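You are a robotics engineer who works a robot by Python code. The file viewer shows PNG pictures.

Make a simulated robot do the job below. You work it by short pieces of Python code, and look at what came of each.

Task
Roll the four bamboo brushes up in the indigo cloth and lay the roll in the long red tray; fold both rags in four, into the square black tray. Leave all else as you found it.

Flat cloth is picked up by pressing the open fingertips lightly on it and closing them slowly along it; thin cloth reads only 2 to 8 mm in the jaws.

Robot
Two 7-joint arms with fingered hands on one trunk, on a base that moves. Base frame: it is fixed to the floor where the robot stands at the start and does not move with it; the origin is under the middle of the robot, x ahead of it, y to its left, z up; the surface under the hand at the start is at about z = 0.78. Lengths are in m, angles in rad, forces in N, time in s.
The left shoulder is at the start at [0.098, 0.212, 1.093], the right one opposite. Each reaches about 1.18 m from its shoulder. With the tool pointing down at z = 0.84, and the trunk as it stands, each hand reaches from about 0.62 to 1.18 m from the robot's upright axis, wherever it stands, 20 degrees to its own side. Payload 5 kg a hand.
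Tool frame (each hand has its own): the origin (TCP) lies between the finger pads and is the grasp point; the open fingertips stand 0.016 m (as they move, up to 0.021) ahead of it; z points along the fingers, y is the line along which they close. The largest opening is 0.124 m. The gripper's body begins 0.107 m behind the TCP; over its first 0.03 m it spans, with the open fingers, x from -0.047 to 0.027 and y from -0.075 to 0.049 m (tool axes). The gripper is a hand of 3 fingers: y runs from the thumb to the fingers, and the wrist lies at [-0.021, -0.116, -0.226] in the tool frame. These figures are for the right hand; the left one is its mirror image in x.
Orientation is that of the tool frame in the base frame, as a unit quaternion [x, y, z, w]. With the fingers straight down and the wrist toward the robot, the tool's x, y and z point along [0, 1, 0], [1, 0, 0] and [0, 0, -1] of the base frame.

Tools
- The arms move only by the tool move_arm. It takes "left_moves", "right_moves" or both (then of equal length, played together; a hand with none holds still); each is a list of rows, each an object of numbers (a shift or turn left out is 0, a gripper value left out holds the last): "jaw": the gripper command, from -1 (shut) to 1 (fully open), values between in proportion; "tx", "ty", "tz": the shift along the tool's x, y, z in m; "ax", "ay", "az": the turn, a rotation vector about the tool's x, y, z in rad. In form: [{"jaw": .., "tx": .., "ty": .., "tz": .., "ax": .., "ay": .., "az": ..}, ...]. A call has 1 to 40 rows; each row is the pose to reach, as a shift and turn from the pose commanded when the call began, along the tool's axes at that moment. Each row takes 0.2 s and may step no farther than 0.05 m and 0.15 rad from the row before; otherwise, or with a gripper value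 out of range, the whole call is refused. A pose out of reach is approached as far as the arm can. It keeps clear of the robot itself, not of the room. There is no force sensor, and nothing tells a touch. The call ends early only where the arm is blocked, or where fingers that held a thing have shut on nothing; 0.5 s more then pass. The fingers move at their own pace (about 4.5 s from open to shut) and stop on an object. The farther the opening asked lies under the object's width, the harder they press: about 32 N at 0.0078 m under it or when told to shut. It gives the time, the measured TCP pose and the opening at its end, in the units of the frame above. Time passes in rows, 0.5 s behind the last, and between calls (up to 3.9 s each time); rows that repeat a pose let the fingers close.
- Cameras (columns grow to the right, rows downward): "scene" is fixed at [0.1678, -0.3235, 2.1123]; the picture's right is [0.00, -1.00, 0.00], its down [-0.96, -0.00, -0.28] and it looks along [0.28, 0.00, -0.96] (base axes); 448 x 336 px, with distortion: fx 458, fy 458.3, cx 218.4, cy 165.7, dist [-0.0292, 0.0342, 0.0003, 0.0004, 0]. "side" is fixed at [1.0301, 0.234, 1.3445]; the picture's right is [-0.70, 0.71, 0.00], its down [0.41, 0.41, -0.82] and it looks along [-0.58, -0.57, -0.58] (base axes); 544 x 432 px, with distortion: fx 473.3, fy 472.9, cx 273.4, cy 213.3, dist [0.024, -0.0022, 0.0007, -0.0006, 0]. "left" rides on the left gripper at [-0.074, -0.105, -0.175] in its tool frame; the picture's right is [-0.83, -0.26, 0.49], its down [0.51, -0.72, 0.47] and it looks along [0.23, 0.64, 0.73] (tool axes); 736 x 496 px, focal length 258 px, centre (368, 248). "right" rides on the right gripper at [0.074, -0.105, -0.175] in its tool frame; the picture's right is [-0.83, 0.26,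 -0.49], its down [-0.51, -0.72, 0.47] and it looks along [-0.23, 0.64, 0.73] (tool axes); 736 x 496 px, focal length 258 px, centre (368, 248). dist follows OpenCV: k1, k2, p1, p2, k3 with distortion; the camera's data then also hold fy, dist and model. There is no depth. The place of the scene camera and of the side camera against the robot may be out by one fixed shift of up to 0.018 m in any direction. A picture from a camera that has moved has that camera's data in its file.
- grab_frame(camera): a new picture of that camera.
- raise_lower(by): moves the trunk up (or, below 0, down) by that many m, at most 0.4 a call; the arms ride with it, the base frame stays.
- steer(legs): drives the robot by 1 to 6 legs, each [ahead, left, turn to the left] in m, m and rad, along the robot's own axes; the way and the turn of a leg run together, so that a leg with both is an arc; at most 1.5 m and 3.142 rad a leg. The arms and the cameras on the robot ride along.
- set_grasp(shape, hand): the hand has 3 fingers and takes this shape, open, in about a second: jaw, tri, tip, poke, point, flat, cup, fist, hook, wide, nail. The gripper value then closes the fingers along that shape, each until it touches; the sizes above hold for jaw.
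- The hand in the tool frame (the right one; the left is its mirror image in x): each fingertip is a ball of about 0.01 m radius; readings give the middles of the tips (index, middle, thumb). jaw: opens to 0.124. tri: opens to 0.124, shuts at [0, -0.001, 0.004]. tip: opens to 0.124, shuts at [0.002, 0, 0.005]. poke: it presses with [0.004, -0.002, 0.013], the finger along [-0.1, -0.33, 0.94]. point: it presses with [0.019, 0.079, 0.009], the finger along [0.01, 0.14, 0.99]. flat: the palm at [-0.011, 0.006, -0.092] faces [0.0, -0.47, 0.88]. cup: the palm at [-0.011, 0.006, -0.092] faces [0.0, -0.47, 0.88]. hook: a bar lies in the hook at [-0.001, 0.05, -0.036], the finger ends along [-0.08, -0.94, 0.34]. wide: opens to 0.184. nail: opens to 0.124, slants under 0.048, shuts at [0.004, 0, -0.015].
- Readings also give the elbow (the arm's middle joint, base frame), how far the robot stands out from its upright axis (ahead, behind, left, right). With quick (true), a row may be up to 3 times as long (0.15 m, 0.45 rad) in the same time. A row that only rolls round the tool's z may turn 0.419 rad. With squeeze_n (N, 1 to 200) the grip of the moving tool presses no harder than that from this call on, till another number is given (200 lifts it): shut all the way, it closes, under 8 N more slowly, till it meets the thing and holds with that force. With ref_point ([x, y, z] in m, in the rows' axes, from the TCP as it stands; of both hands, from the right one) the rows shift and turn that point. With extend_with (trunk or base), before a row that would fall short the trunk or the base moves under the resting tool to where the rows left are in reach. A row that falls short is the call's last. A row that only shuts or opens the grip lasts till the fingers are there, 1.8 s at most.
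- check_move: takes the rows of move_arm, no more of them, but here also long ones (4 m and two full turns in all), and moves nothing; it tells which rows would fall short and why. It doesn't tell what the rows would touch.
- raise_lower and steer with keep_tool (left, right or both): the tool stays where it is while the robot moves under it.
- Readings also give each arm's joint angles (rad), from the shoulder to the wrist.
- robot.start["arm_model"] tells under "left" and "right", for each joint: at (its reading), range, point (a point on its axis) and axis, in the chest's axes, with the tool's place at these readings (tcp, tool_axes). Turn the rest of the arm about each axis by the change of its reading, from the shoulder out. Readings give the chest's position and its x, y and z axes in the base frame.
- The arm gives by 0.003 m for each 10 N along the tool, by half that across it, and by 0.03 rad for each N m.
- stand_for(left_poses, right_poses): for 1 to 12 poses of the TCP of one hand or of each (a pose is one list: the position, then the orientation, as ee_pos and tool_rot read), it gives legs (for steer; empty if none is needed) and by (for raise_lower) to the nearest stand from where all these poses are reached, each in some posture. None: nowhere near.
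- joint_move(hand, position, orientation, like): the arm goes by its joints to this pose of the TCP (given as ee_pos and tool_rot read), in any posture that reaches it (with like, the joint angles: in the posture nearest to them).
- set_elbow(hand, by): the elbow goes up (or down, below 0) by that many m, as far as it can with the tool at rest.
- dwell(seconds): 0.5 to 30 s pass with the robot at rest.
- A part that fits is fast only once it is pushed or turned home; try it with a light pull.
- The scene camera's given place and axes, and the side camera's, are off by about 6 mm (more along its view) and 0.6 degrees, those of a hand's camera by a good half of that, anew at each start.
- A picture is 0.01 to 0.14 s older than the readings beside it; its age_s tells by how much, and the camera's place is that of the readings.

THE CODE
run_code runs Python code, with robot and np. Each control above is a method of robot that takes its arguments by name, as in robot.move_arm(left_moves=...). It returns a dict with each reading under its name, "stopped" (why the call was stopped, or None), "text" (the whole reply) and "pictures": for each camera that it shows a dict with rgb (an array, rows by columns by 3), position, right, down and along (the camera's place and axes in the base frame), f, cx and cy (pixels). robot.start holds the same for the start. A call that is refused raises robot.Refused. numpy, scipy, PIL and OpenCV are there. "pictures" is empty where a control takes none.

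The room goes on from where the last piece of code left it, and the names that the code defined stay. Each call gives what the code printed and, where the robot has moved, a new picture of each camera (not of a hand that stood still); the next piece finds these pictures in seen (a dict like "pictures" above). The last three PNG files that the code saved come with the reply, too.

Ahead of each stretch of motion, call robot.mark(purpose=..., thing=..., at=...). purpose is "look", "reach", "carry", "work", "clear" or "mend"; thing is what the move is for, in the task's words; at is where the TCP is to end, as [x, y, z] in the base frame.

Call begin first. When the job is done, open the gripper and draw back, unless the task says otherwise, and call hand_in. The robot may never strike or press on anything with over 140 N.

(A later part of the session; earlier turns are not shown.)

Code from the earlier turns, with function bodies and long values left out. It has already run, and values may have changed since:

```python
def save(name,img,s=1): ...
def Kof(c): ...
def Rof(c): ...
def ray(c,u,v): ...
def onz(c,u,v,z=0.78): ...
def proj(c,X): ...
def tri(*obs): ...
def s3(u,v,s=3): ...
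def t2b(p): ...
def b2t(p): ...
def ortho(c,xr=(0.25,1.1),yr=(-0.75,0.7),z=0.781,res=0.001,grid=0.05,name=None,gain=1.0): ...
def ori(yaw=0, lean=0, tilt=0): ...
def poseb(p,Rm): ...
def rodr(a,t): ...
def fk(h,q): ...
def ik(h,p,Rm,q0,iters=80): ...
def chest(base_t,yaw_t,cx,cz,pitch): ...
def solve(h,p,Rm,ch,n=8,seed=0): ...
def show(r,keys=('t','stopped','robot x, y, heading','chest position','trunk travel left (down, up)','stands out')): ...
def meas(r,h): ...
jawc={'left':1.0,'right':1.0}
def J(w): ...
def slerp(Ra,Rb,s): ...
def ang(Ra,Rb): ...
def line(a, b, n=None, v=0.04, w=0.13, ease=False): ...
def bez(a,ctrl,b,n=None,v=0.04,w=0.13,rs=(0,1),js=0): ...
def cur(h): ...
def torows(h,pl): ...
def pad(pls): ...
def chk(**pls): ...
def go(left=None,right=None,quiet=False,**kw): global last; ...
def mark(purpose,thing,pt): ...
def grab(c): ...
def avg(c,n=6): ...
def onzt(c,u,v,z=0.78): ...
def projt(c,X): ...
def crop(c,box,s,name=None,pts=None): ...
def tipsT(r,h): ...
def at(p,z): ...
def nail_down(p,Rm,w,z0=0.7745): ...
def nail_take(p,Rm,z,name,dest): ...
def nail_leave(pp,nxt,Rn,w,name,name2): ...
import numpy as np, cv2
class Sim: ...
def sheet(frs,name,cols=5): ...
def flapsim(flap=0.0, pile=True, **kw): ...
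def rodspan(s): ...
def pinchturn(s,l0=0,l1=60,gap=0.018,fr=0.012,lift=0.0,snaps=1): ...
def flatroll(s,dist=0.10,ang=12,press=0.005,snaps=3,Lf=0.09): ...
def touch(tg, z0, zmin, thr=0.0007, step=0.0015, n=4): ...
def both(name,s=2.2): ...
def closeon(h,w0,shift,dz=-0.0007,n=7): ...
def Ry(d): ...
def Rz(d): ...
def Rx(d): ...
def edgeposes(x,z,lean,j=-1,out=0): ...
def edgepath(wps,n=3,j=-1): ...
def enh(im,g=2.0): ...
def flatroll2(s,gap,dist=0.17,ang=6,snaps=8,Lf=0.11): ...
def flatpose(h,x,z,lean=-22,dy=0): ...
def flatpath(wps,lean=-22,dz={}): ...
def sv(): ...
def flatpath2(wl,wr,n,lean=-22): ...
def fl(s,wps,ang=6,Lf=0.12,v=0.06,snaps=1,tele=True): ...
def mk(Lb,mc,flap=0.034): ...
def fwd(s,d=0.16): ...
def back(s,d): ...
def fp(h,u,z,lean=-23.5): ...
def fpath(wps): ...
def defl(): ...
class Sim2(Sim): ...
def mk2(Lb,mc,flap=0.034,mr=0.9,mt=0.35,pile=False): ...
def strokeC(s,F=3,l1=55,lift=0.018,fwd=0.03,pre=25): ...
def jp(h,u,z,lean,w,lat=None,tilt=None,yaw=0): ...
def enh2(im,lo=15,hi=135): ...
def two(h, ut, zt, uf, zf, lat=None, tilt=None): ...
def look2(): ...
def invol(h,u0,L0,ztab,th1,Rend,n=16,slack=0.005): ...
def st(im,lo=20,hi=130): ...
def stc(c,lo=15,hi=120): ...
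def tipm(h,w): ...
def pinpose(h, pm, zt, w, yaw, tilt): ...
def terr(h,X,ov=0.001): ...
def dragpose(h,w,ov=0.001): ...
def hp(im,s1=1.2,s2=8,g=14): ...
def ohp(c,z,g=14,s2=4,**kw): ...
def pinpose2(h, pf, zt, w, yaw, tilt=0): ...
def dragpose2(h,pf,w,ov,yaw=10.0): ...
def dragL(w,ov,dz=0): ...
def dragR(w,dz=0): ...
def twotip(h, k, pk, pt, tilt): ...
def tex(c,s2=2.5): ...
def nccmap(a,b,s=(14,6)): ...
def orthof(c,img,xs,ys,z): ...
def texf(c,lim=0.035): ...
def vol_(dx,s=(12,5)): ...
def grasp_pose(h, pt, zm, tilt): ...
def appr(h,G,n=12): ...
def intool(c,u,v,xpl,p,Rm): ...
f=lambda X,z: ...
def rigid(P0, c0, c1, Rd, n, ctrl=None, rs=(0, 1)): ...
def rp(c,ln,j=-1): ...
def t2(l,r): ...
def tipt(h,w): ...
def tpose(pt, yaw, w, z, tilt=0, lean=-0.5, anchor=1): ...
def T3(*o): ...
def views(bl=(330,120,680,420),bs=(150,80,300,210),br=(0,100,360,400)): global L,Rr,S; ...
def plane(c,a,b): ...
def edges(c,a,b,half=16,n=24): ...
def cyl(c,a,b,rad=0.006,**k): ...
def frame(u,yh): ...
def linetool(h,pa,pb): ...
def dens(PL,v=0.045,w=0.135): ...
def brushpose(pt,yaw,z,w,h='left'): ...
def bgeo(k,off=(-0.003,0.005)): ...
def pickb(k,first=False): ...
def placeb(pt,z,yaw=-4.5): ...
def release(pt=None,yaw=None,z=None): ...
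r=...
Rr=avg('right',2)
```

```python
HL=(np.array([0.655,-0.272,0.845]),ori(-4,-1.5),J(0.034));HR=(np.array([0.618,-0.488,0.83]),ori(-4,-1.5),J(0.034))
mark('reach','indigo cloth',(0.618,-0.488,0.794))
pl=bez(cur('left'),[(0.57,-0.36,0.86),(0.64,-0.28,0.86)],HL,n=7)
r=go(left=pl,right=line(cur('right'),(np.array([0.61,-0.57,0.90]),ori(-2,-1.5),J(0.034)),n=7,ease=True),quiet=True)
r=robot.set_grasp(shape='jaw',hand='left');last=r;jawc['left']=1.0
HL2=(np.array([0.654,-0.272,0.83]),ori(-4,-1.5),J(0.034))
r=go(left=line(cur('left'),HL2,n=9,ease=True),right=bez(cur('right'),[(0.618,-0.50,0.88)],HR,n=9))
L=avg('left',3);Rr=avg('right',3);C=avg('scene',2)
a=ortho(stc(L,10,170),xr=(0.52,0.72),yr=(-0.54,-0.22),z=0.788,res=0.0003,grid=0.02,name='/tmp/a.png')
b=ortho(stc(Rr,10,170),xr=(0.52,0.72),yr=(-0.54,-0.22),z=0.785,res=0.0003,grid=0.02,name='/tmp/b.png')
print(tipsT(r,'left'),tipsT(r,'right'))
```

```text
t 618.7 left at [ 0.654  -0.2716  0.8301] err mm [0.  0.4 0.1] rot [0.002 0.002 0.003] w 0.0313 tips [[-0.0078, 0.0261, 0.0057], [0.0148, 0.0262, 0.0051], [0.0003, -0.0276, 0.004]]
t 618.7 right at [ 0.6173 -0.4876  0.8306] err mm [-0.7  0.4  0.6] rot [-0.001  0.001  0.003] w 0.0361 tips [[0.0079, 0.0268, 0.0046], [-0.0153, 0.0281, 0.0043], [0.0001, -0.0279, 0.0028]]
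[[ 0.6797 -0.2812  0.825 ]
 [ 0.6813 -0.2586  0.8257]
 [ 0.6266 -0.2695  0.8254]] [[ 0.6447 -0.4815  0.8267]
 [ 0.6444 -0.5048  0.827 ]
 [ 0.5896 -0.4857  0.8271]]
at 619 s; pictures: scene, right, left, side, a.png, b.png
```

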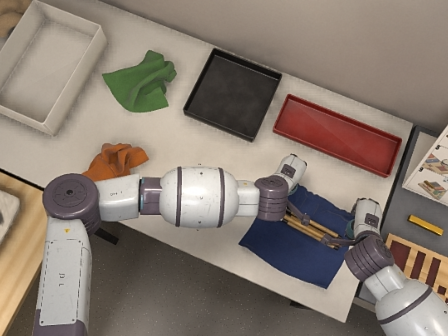

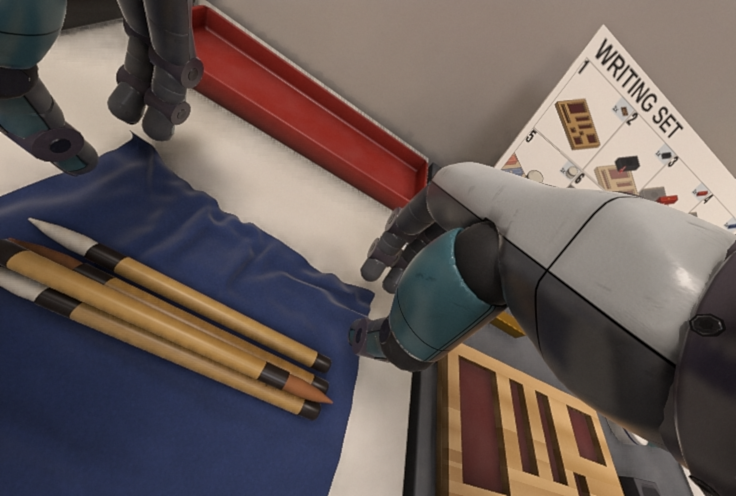

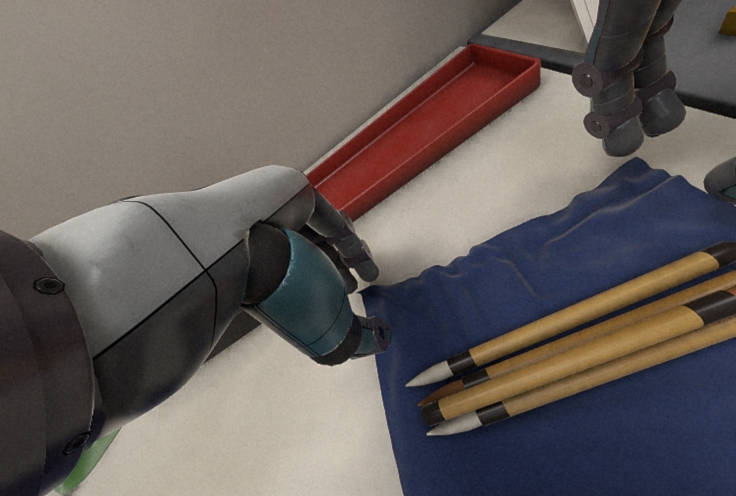

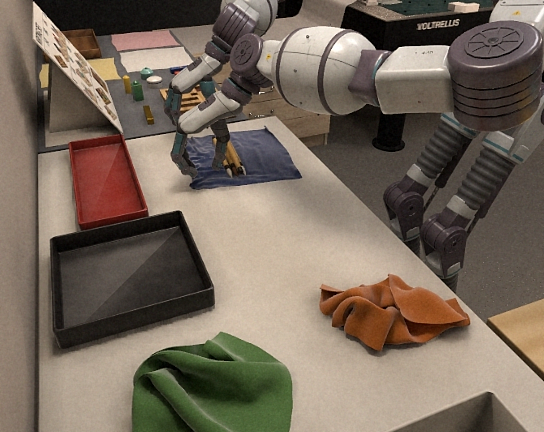

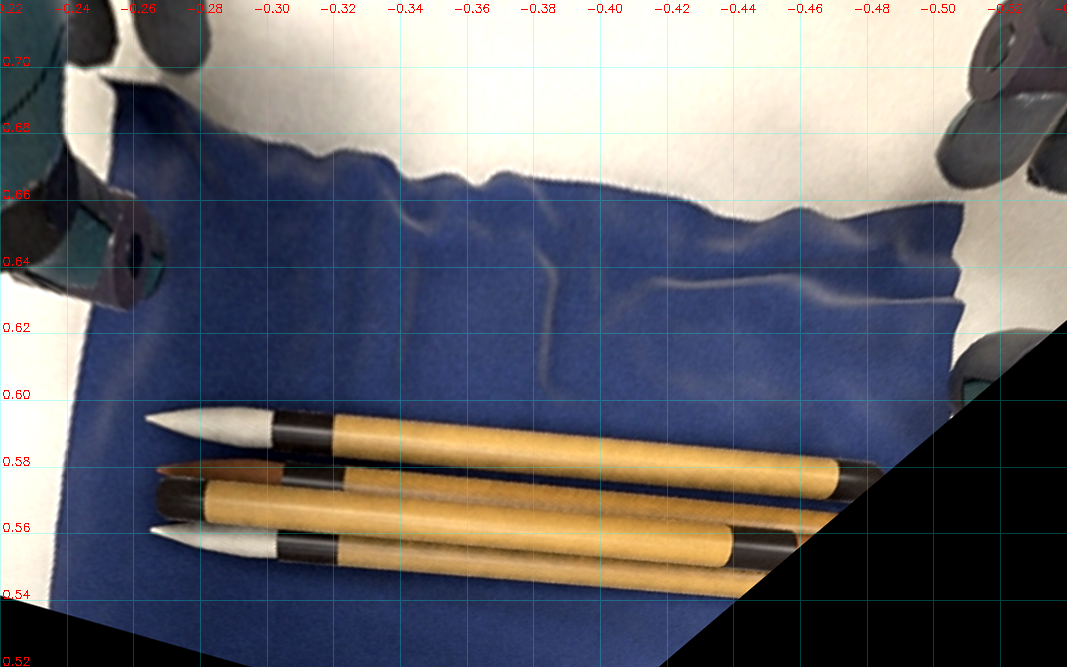

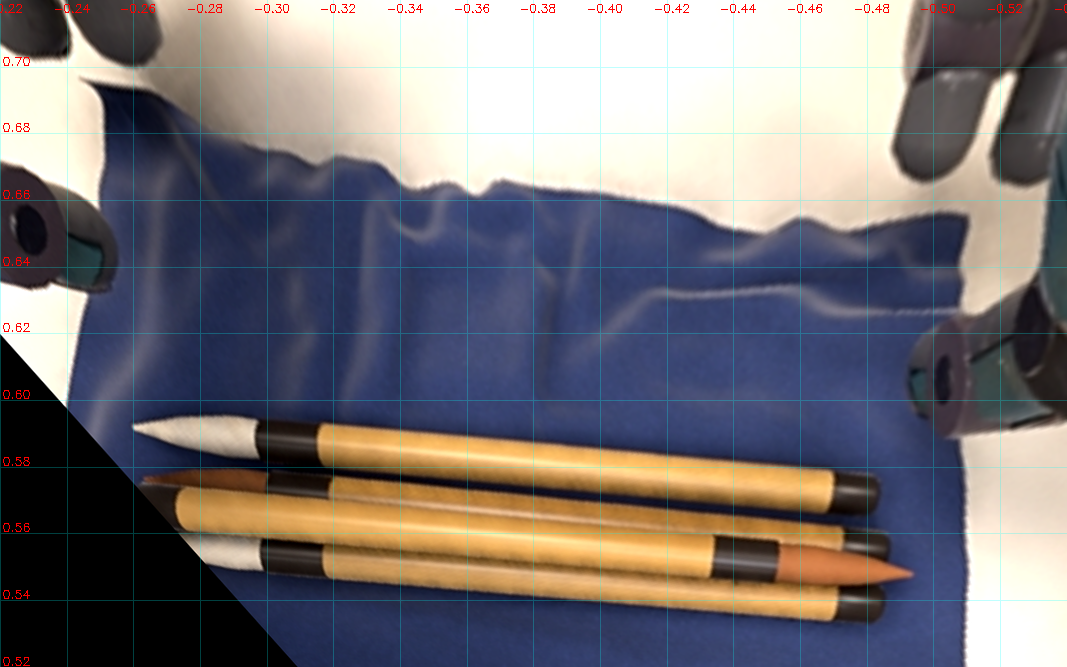

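```python
def pleat(h,pt,yaw,w0,z,share=1.0,step=0.003,tilt=0,lean=-1.5):
    # pt: TCP xy at the start; share: 1 thumb stays, 0 fingers stay
    Rm=ori(yaw,lean,tilt);yv=at(Rm[:,1],0);p=at(pt,z);n=int(np.ceil(w0/step));out=[]
    for i in range(1,n+1):
        w=w0*(1-i/n);out.append((p-yv*(w0-w)/2*(2*share-1),Rm,J(w) if i<n else -1))
    return (p,Rm,J(w0)),out
DL,cl=pleat('left',(0.650,-0.2725),-4,0.034,0.7962);DR,cr=pleat('right',(0.618,-0.4875),-4,0.034,0.7932)
r=go(left=line(cur('left'),DL,n=5,ease=True),right=line(cur('right'),DR,n=5,ease=True),squeeze_n=25)
r=go(left=cl+[cl[-1]],right=cr+[cr[-1]])
L=grab('left');Rr=grab('right');S=grab('side')
crop(stc(L,10,150),(300,100,736,400),2.6,'/tmp/a.png');crop(stc(Rr,10,150),(0,100,440,400),2.6,'/tmp/b.png');crop(stc(S,10,200),(160,100,310,200),7,'/tmp/c.png')
```

```text
t 620.3 left at [ 0.6491 -0.2728  0.7995] err mm [-0.9 -0.3  3.3] rot [0.    0.003 0.001] w 0.0313 tips [[-0.0078, 0.0261, 0.0057], [0.0148, 0.0262, 0.0051], [0.0009, -0.0276, 0.0038]]
t 620.3 right at [ 0.6167 -0.487   0.7957] err mm [-1.3  0.5  2.5] rot [-0.002  0.004  0.003] w 0.033 tips [[0.0081, 0.0233, 0.0046], [-0.0144, 0.0263, 0.0043], [0.0002, -0.0252, 0.003]]
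t 623.5 left at [ 0.6327 -0.2721  0.7981] err mm [-0.3 -0.8  1.9] rot [-0.001 -0.002  0.001] w 0.0026 tips [[-0.0074, 0.0094, 0.0035], [0.0163, 0.005, 0.0023], [0.0014, -0.0057, 0.0012]]
t 623.5 right at [ 0.6004 -0.4863  0.7942] err mm [-0.7 -0.   1. ] rot [0.001 0.    0.003] w 0.0044 tips [[0.0079, 0.0112, 0.0038], [-0.0155, 0.0067, 0.0024], [0.001, -0.0044, 0.0002]]
at 624 s; pictures: scene, right, left, side, a.png, b.png, c.png
```

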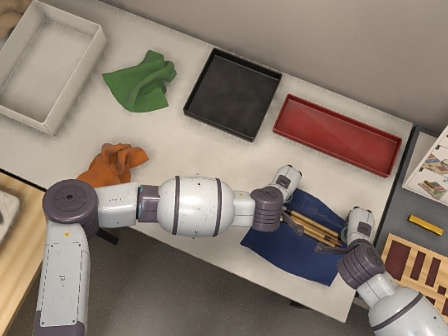

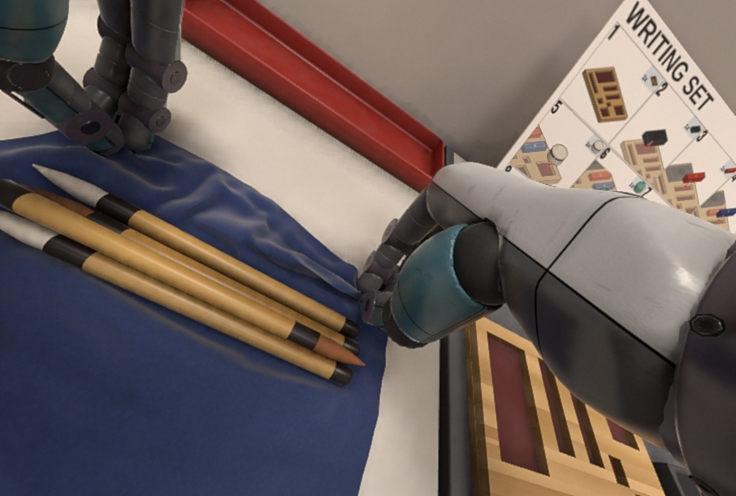

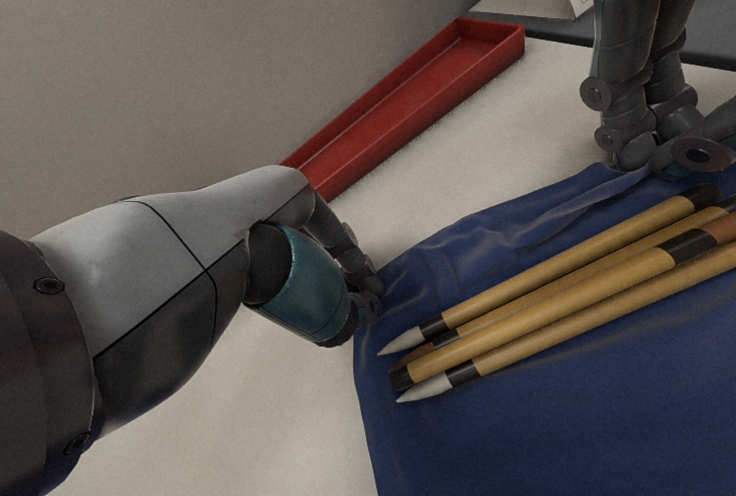

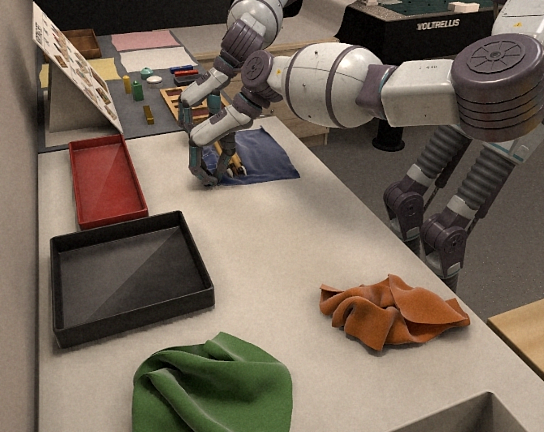

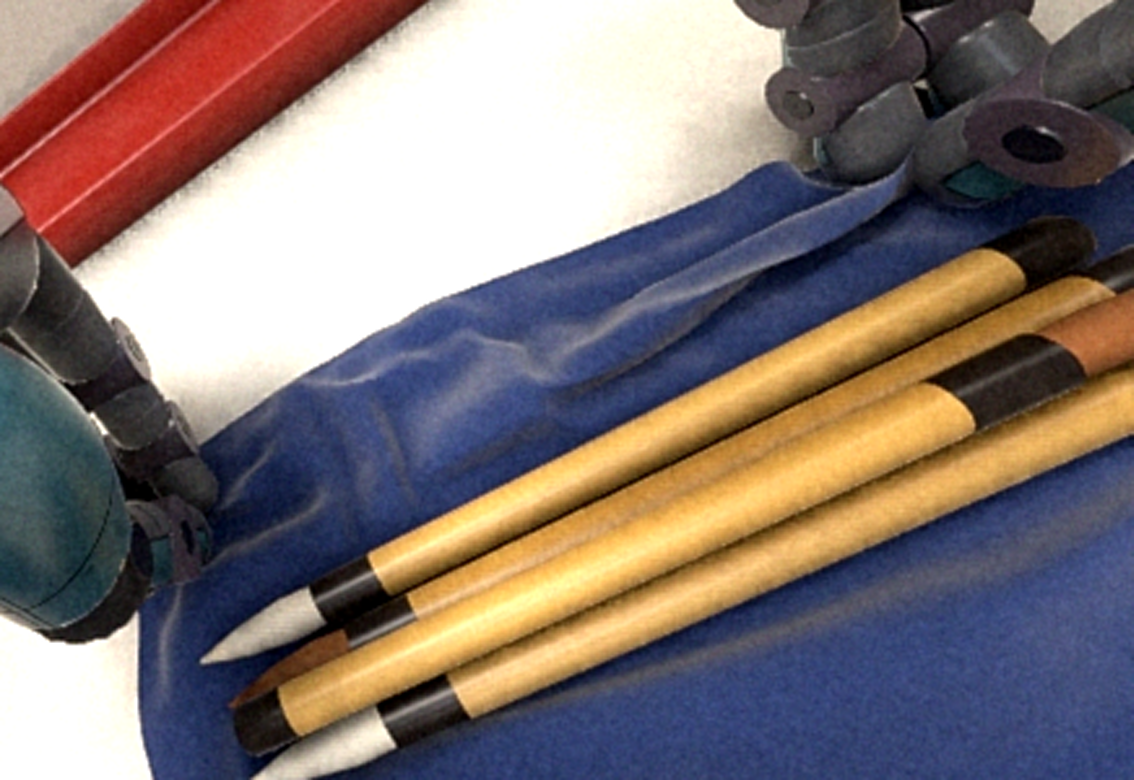

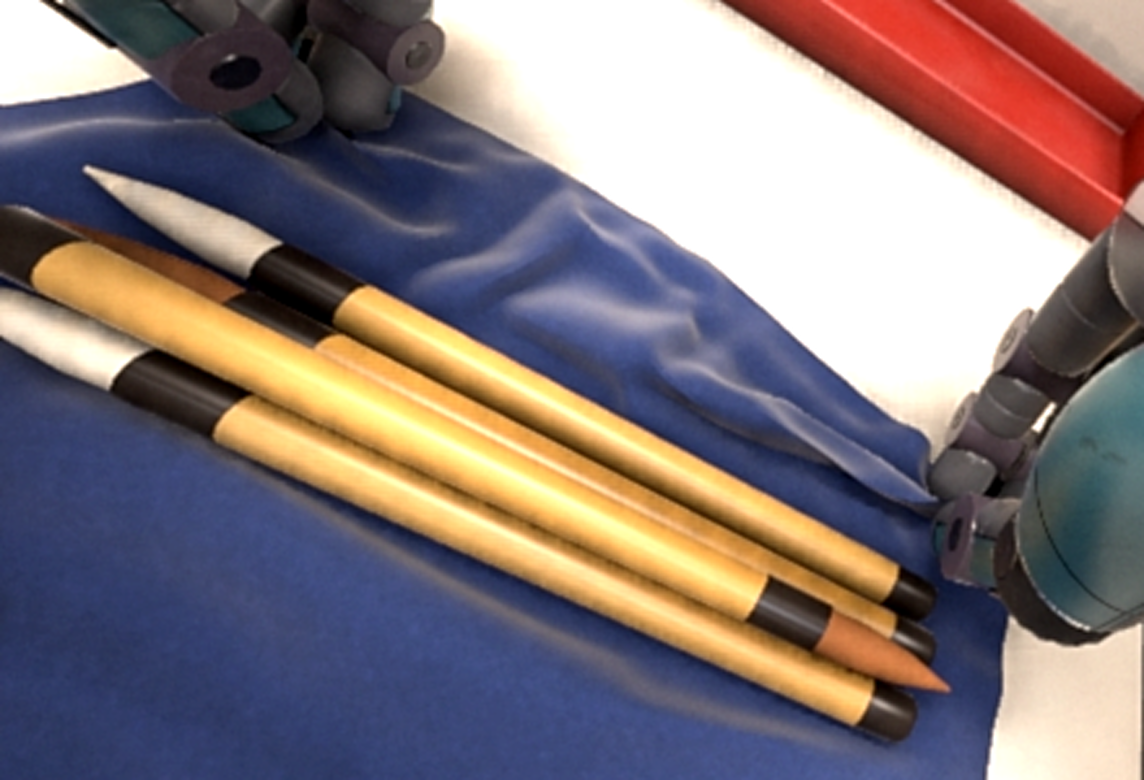

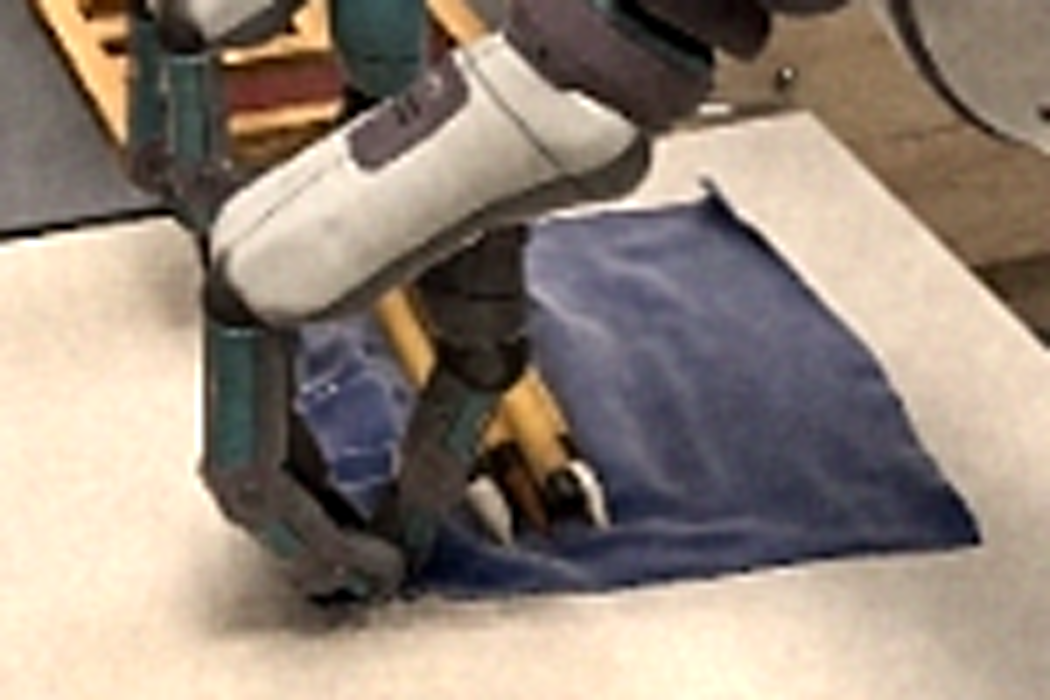

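```python
mark('work','indigo cloth',(0.556,-0.486,0.826))
pl=line(cur('left'),(np.array([0.628,-0.2705,0.822]),ori(-4,-6),-1),n=4,ease=True);pr=line(cur('right'),(np.array([0.597,-0.4865,0.815]),ori(-4,-6),-1),n=4,ease=True)
r=go(left=pl,right=pr)
L=grab('left');Rr=grab('right');S=grab('side')
crop(stc(L,10,150),(300,100,736,400),2.6,'/tmp/a.png');crop(stc(Rr,10,150),(0,100,440,400),2.6,'/tmp/b.png');crop(stc(S,10,200),(160,100,310,200),7,'/tmp/c.png')
```

```text
t 624.9 left at [ 0.6277 -0.2701  0.8221] err mm [-0.3  0.4  0.1] rot [ 0.004 -0.001  0.001] w 0.0018 tips [[-0.0098, 0.0085, 0.0041], [0.0163, 0.005, 0.0023], [0.0004, -0.0059, 0.0012]]
t 624.9 right at [ 0.5967 -0.4859  0.8151] err mm [-0.3  0.6  0.1] rot [-0.003 -0.003  0.002] w 0.0039 tips [[0.0089, 0.0107, 0.0041], [-0.0142, 0.0064, 0.0025], [0.001, -0.0044, 0.0002]]
at 625 s; pictures: scene, right, left, side, a.png, b.png, c.png
```

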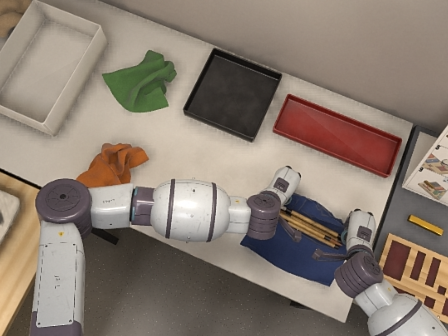

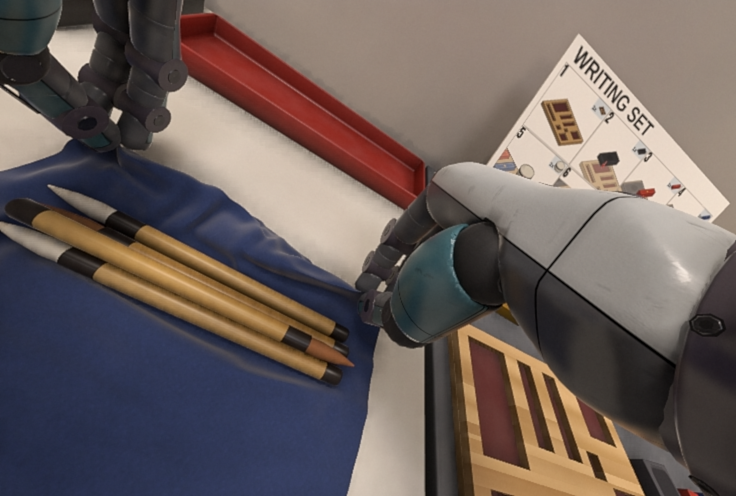

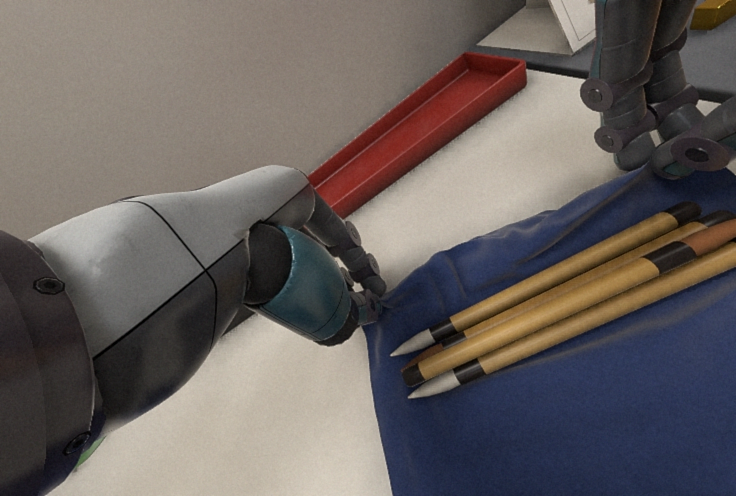

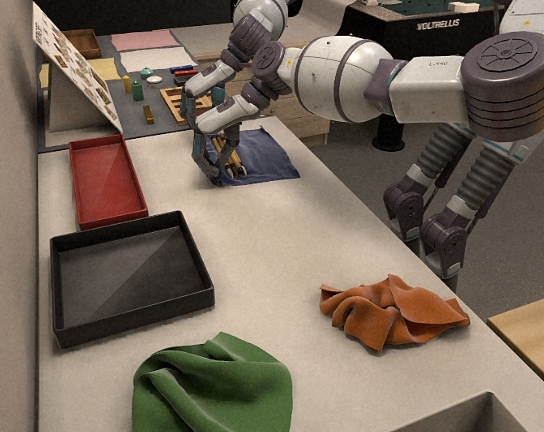

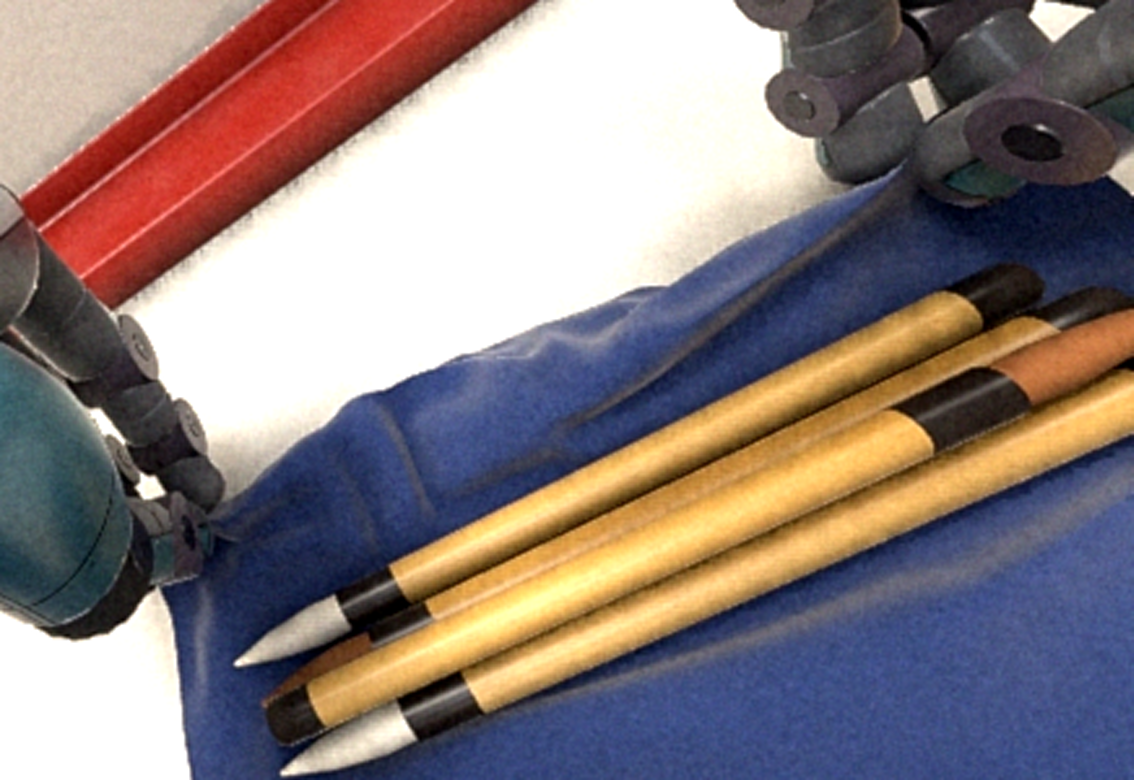

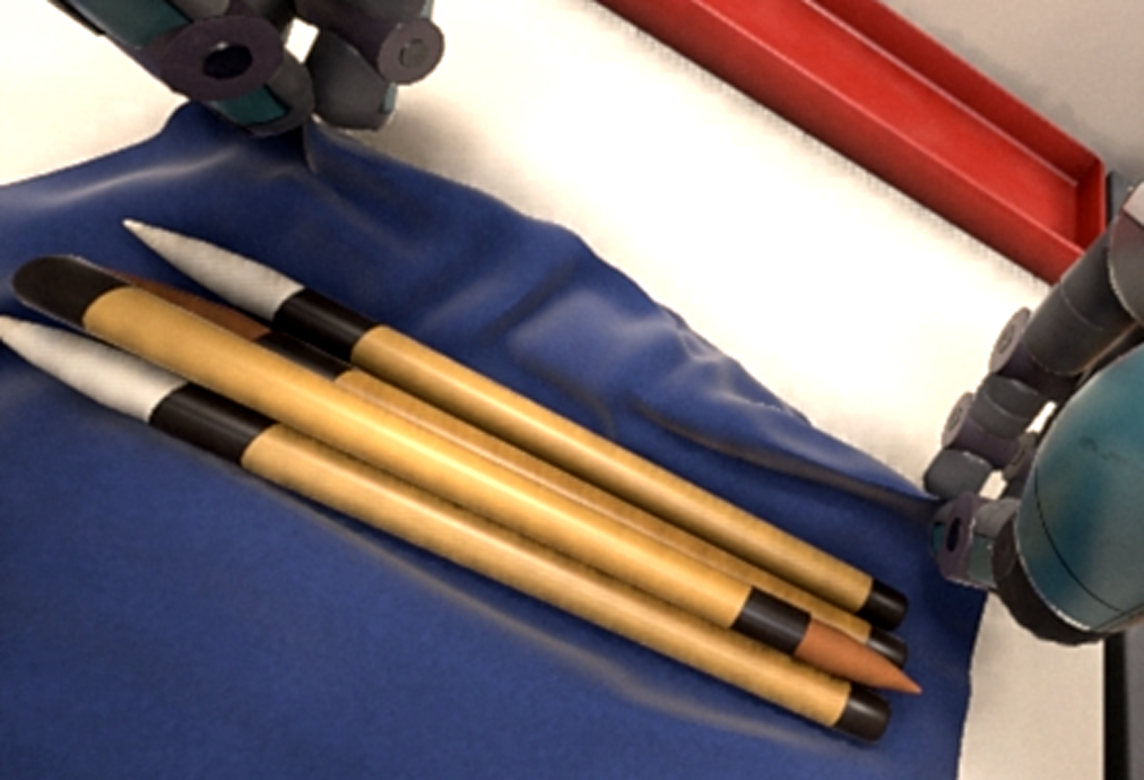

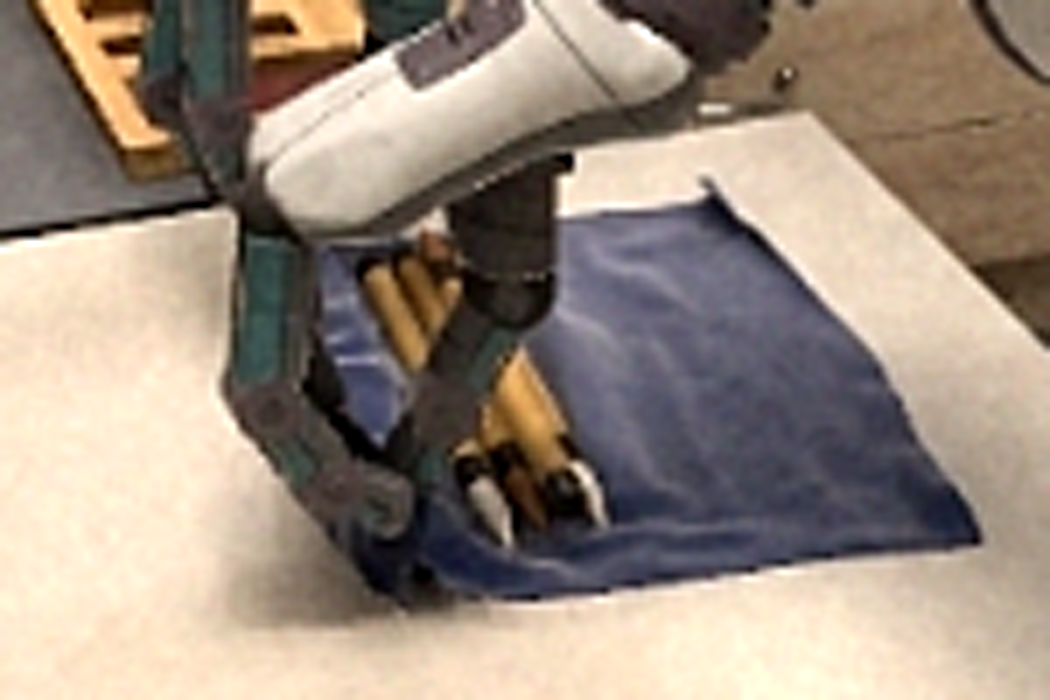

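```python
pl=bez(cur('left'),[(0.618,-0.266,0.842),(0.59,-0.263,0.843)],(np.array([0.570,-0.262,0.836]),ori(-4,-22),-1),n=9)
pr=bez(cur('right'),[(0.59,-0.488,0.832),(0.567,-0.489,0.834)],(np.array([0.549,-0.489,0.829]),ori(-4,-22),-1),n=9)
r=go(left=pl,right=pr)
def v3():
    global L,Rr,S
    L=grab('left');Rr=grab('right');S=grab('side')
    crop(stc(L,10,150),(300,80,736,380),2.6,'/tmp/a.png');crop(stc(Rr,10,150),(0,80,440,380),2.6,'/tmp/b.png');crop(stc(S,10,200),(170,100,320,200),7,'/tmp/c.png')
v3()
```

```text
t 627.2 left at [ 0.5694 -0.2619  0.836 ] err mm [-0.6  0.1  0. ] rot [ 0.002 -0.001  0.   ] w 0.0017 tips [[-0.0098, 0.0085, 0.0041], [0.0163, 0.005, 0.0023], [0.0, -0.005, 0.0008]]
t 627.2 right at [ 0.5488 -0.4888  0.8297] err mm [-0.2  0.2  0.7] rot [ 0.    -0.004 -0.   ] w 0.0039 tips [[0.0089, 0.0107, 0.0041], [-0.0142, 0.0064, 0.0025], [0.001, -0.0044, 0.0002]]
at 628 s; pictures: scene, right, left, side, a.png, b.png, c.png
```

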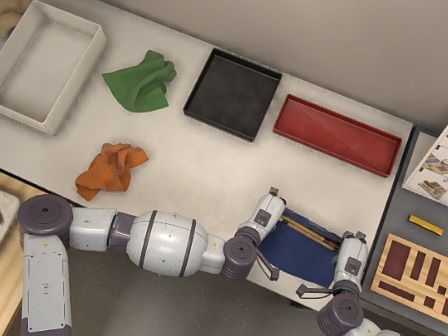

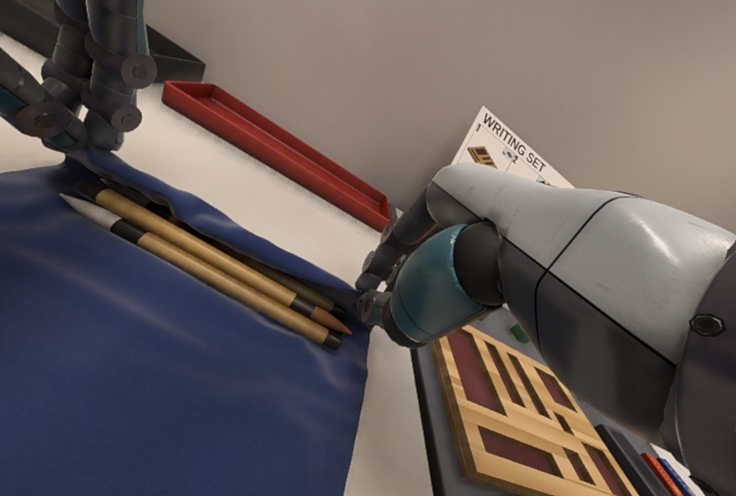

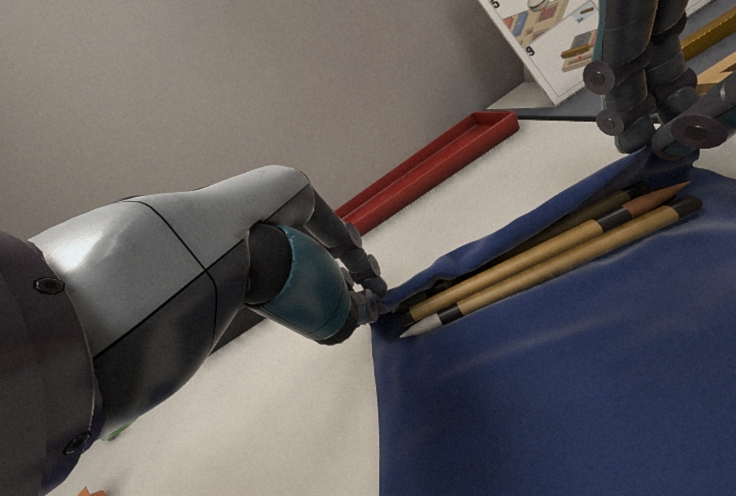

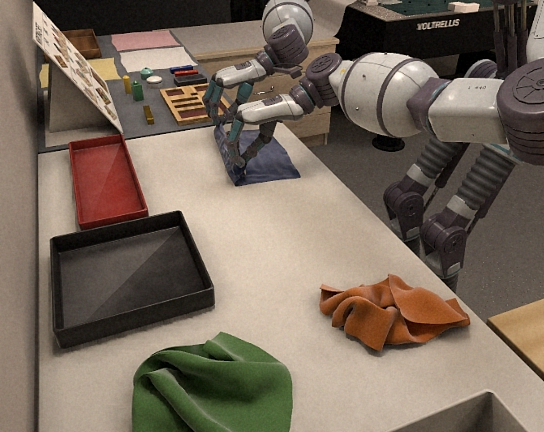

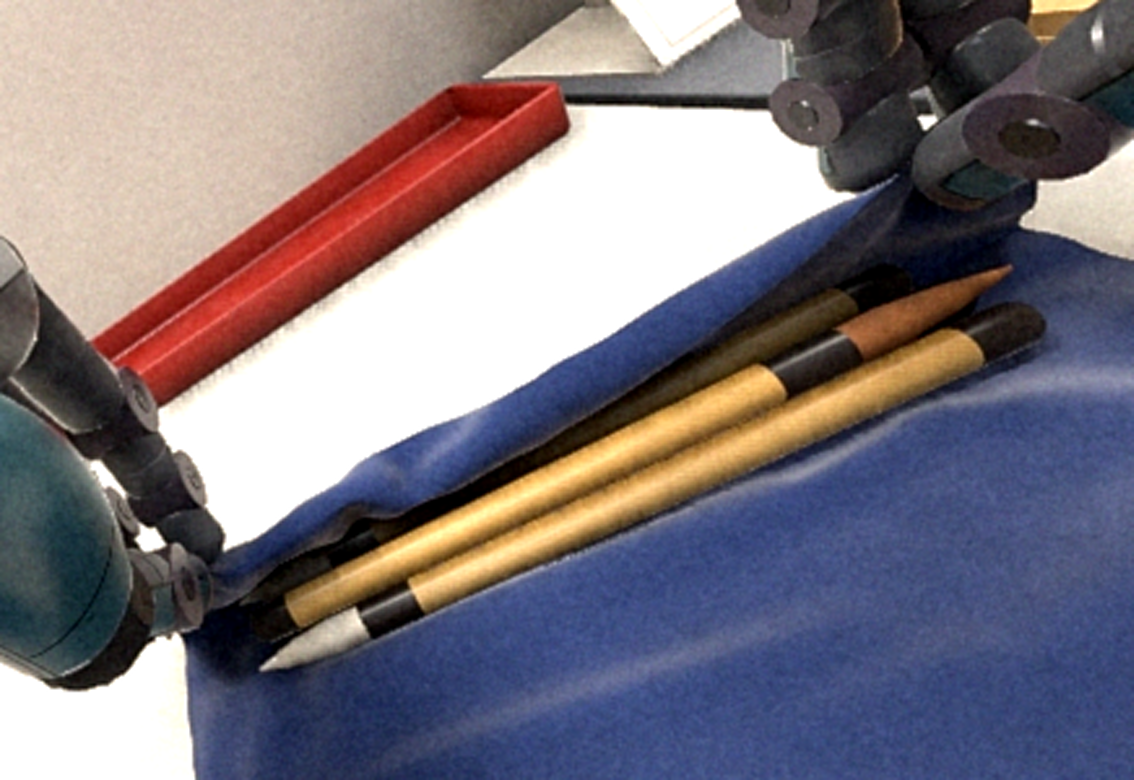

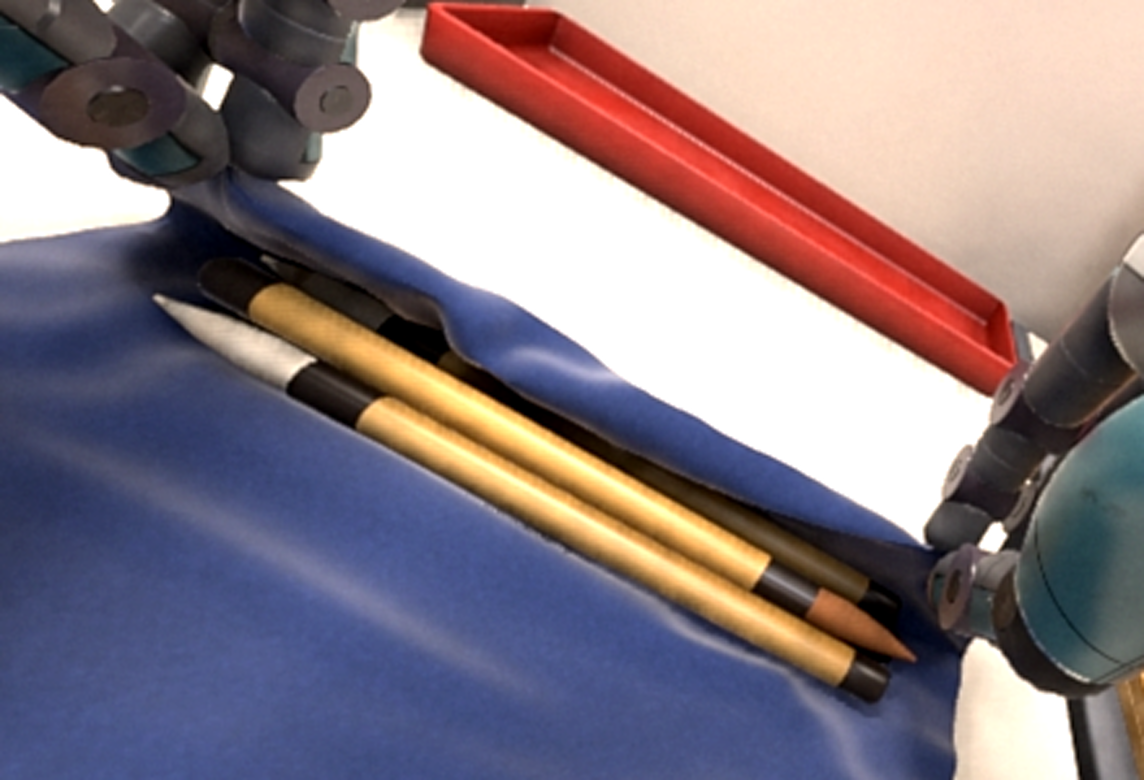

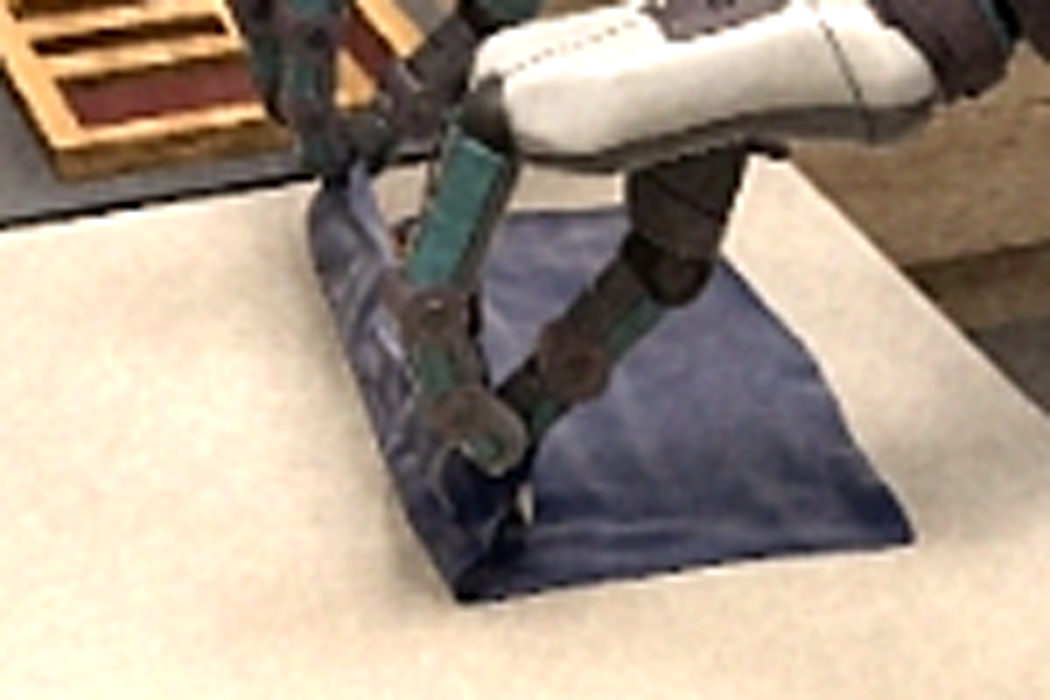

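```python
def uvL(x,y): return (300+x/2.6-.5,80+y/2.6-.5)
def uvR(x,y): return (x/2.6-.5,80+y/2.6-.5)
for nm,a,b in [('C tip',(260,670),(152,295)),('B tip',(1012,266),(916,660)),('C butt',(1040,318),(885,685)),('B butt',(258,620),(205,278)),('A butt',(905,280),(893,605))]:
    print(nm,T3((L,*uvL(*a)),(Rr,*uvR(*b))))
C=avg('scene',2);ortho(stc(C,10,200),xr=(0.40,0.66),yr=(-0.55,-0.2),z=0.80,res=0.0004,grid=0.02,name='/tmp/a.png')
```

```text
C tip (array([ 0.5555, -0.2677,  0.7923]), [0.0016, 0.0016])
B tip (array([ 0.5463, -0.4937,  0.7927]), [0.002, 0.002])
C butt (array([ 0.534 , -0.4848,  0.7883]), [0.0008, 0.0008])
B butt (array([ 0.5594, -0.2766,  0.8043]), [0.0039, 0.0039])
A butt (array([ 0.5611, -0.4812,  0.7946]), [0.0002, 0.0002])
at 632 s; pictures: a.png
```

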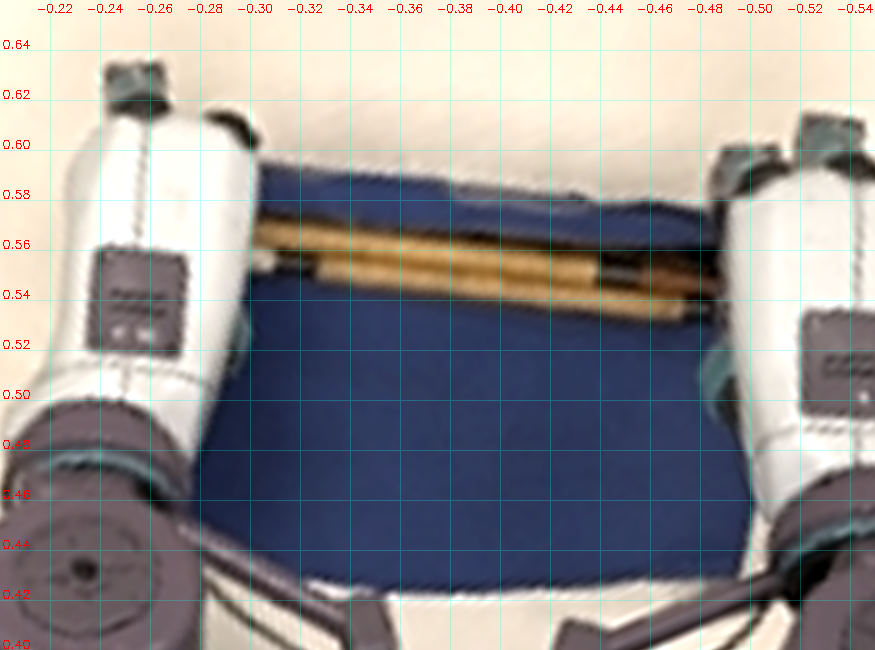

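```python
PL={}
for h,tg in (('left',(0.548,-0.262,0.827)),('right',(0.528,-0.489,0.823))):
    a=(np.array(tg),ori(-4,-22),-1);out=line(cur(h),a,n=4,ease=True)
    t=tipm(h,0.0);f0=a[0]+a[1]@((t[0]+t[1])/2);zt=f0[2]-0.009
    for dx,dz,w,dt in [(0,0,0.014,0),(0,0,0.02,0),(0,0.002,0.026,0.003),(0.004,0.008,0.032,0.012),(0.014,0.018,0.04,0.026),(0.03,0.024,0.046,0.034)]:
        out.append(pinpose2(h,f0+[dx,0,dz],zt+dt,w,-4)[0])
    PL[h]=out
r=go(**dens(PL))
v3()
```

```text
t 635.2 left at [ 0.5549 -0.26    0.8551] err mm [-1.3  0.4  0.2] rot [-0.001  0.002  0.001] w 0.0424 tips [[-0.0092, 0.0316, 0.005], [0.0162, 0.0322, 0.0057], [-0.0003, -0.0327, 0.0039]]
t 635.2 right at [ 0.5354 -0.4868  0.8518] err mm [-0.8  0.6  0.9] rot [ 0.002 -0.004  0.003] w 0.045 tips [[0.0089, 0.0313, 0.0049], [-0.0163, 0.0328, 0.0052], [0.0003, -0.0337, 0.0027]]
at 635 s; pictures: scene, right, left, side, a.png, b.png, c.png
```

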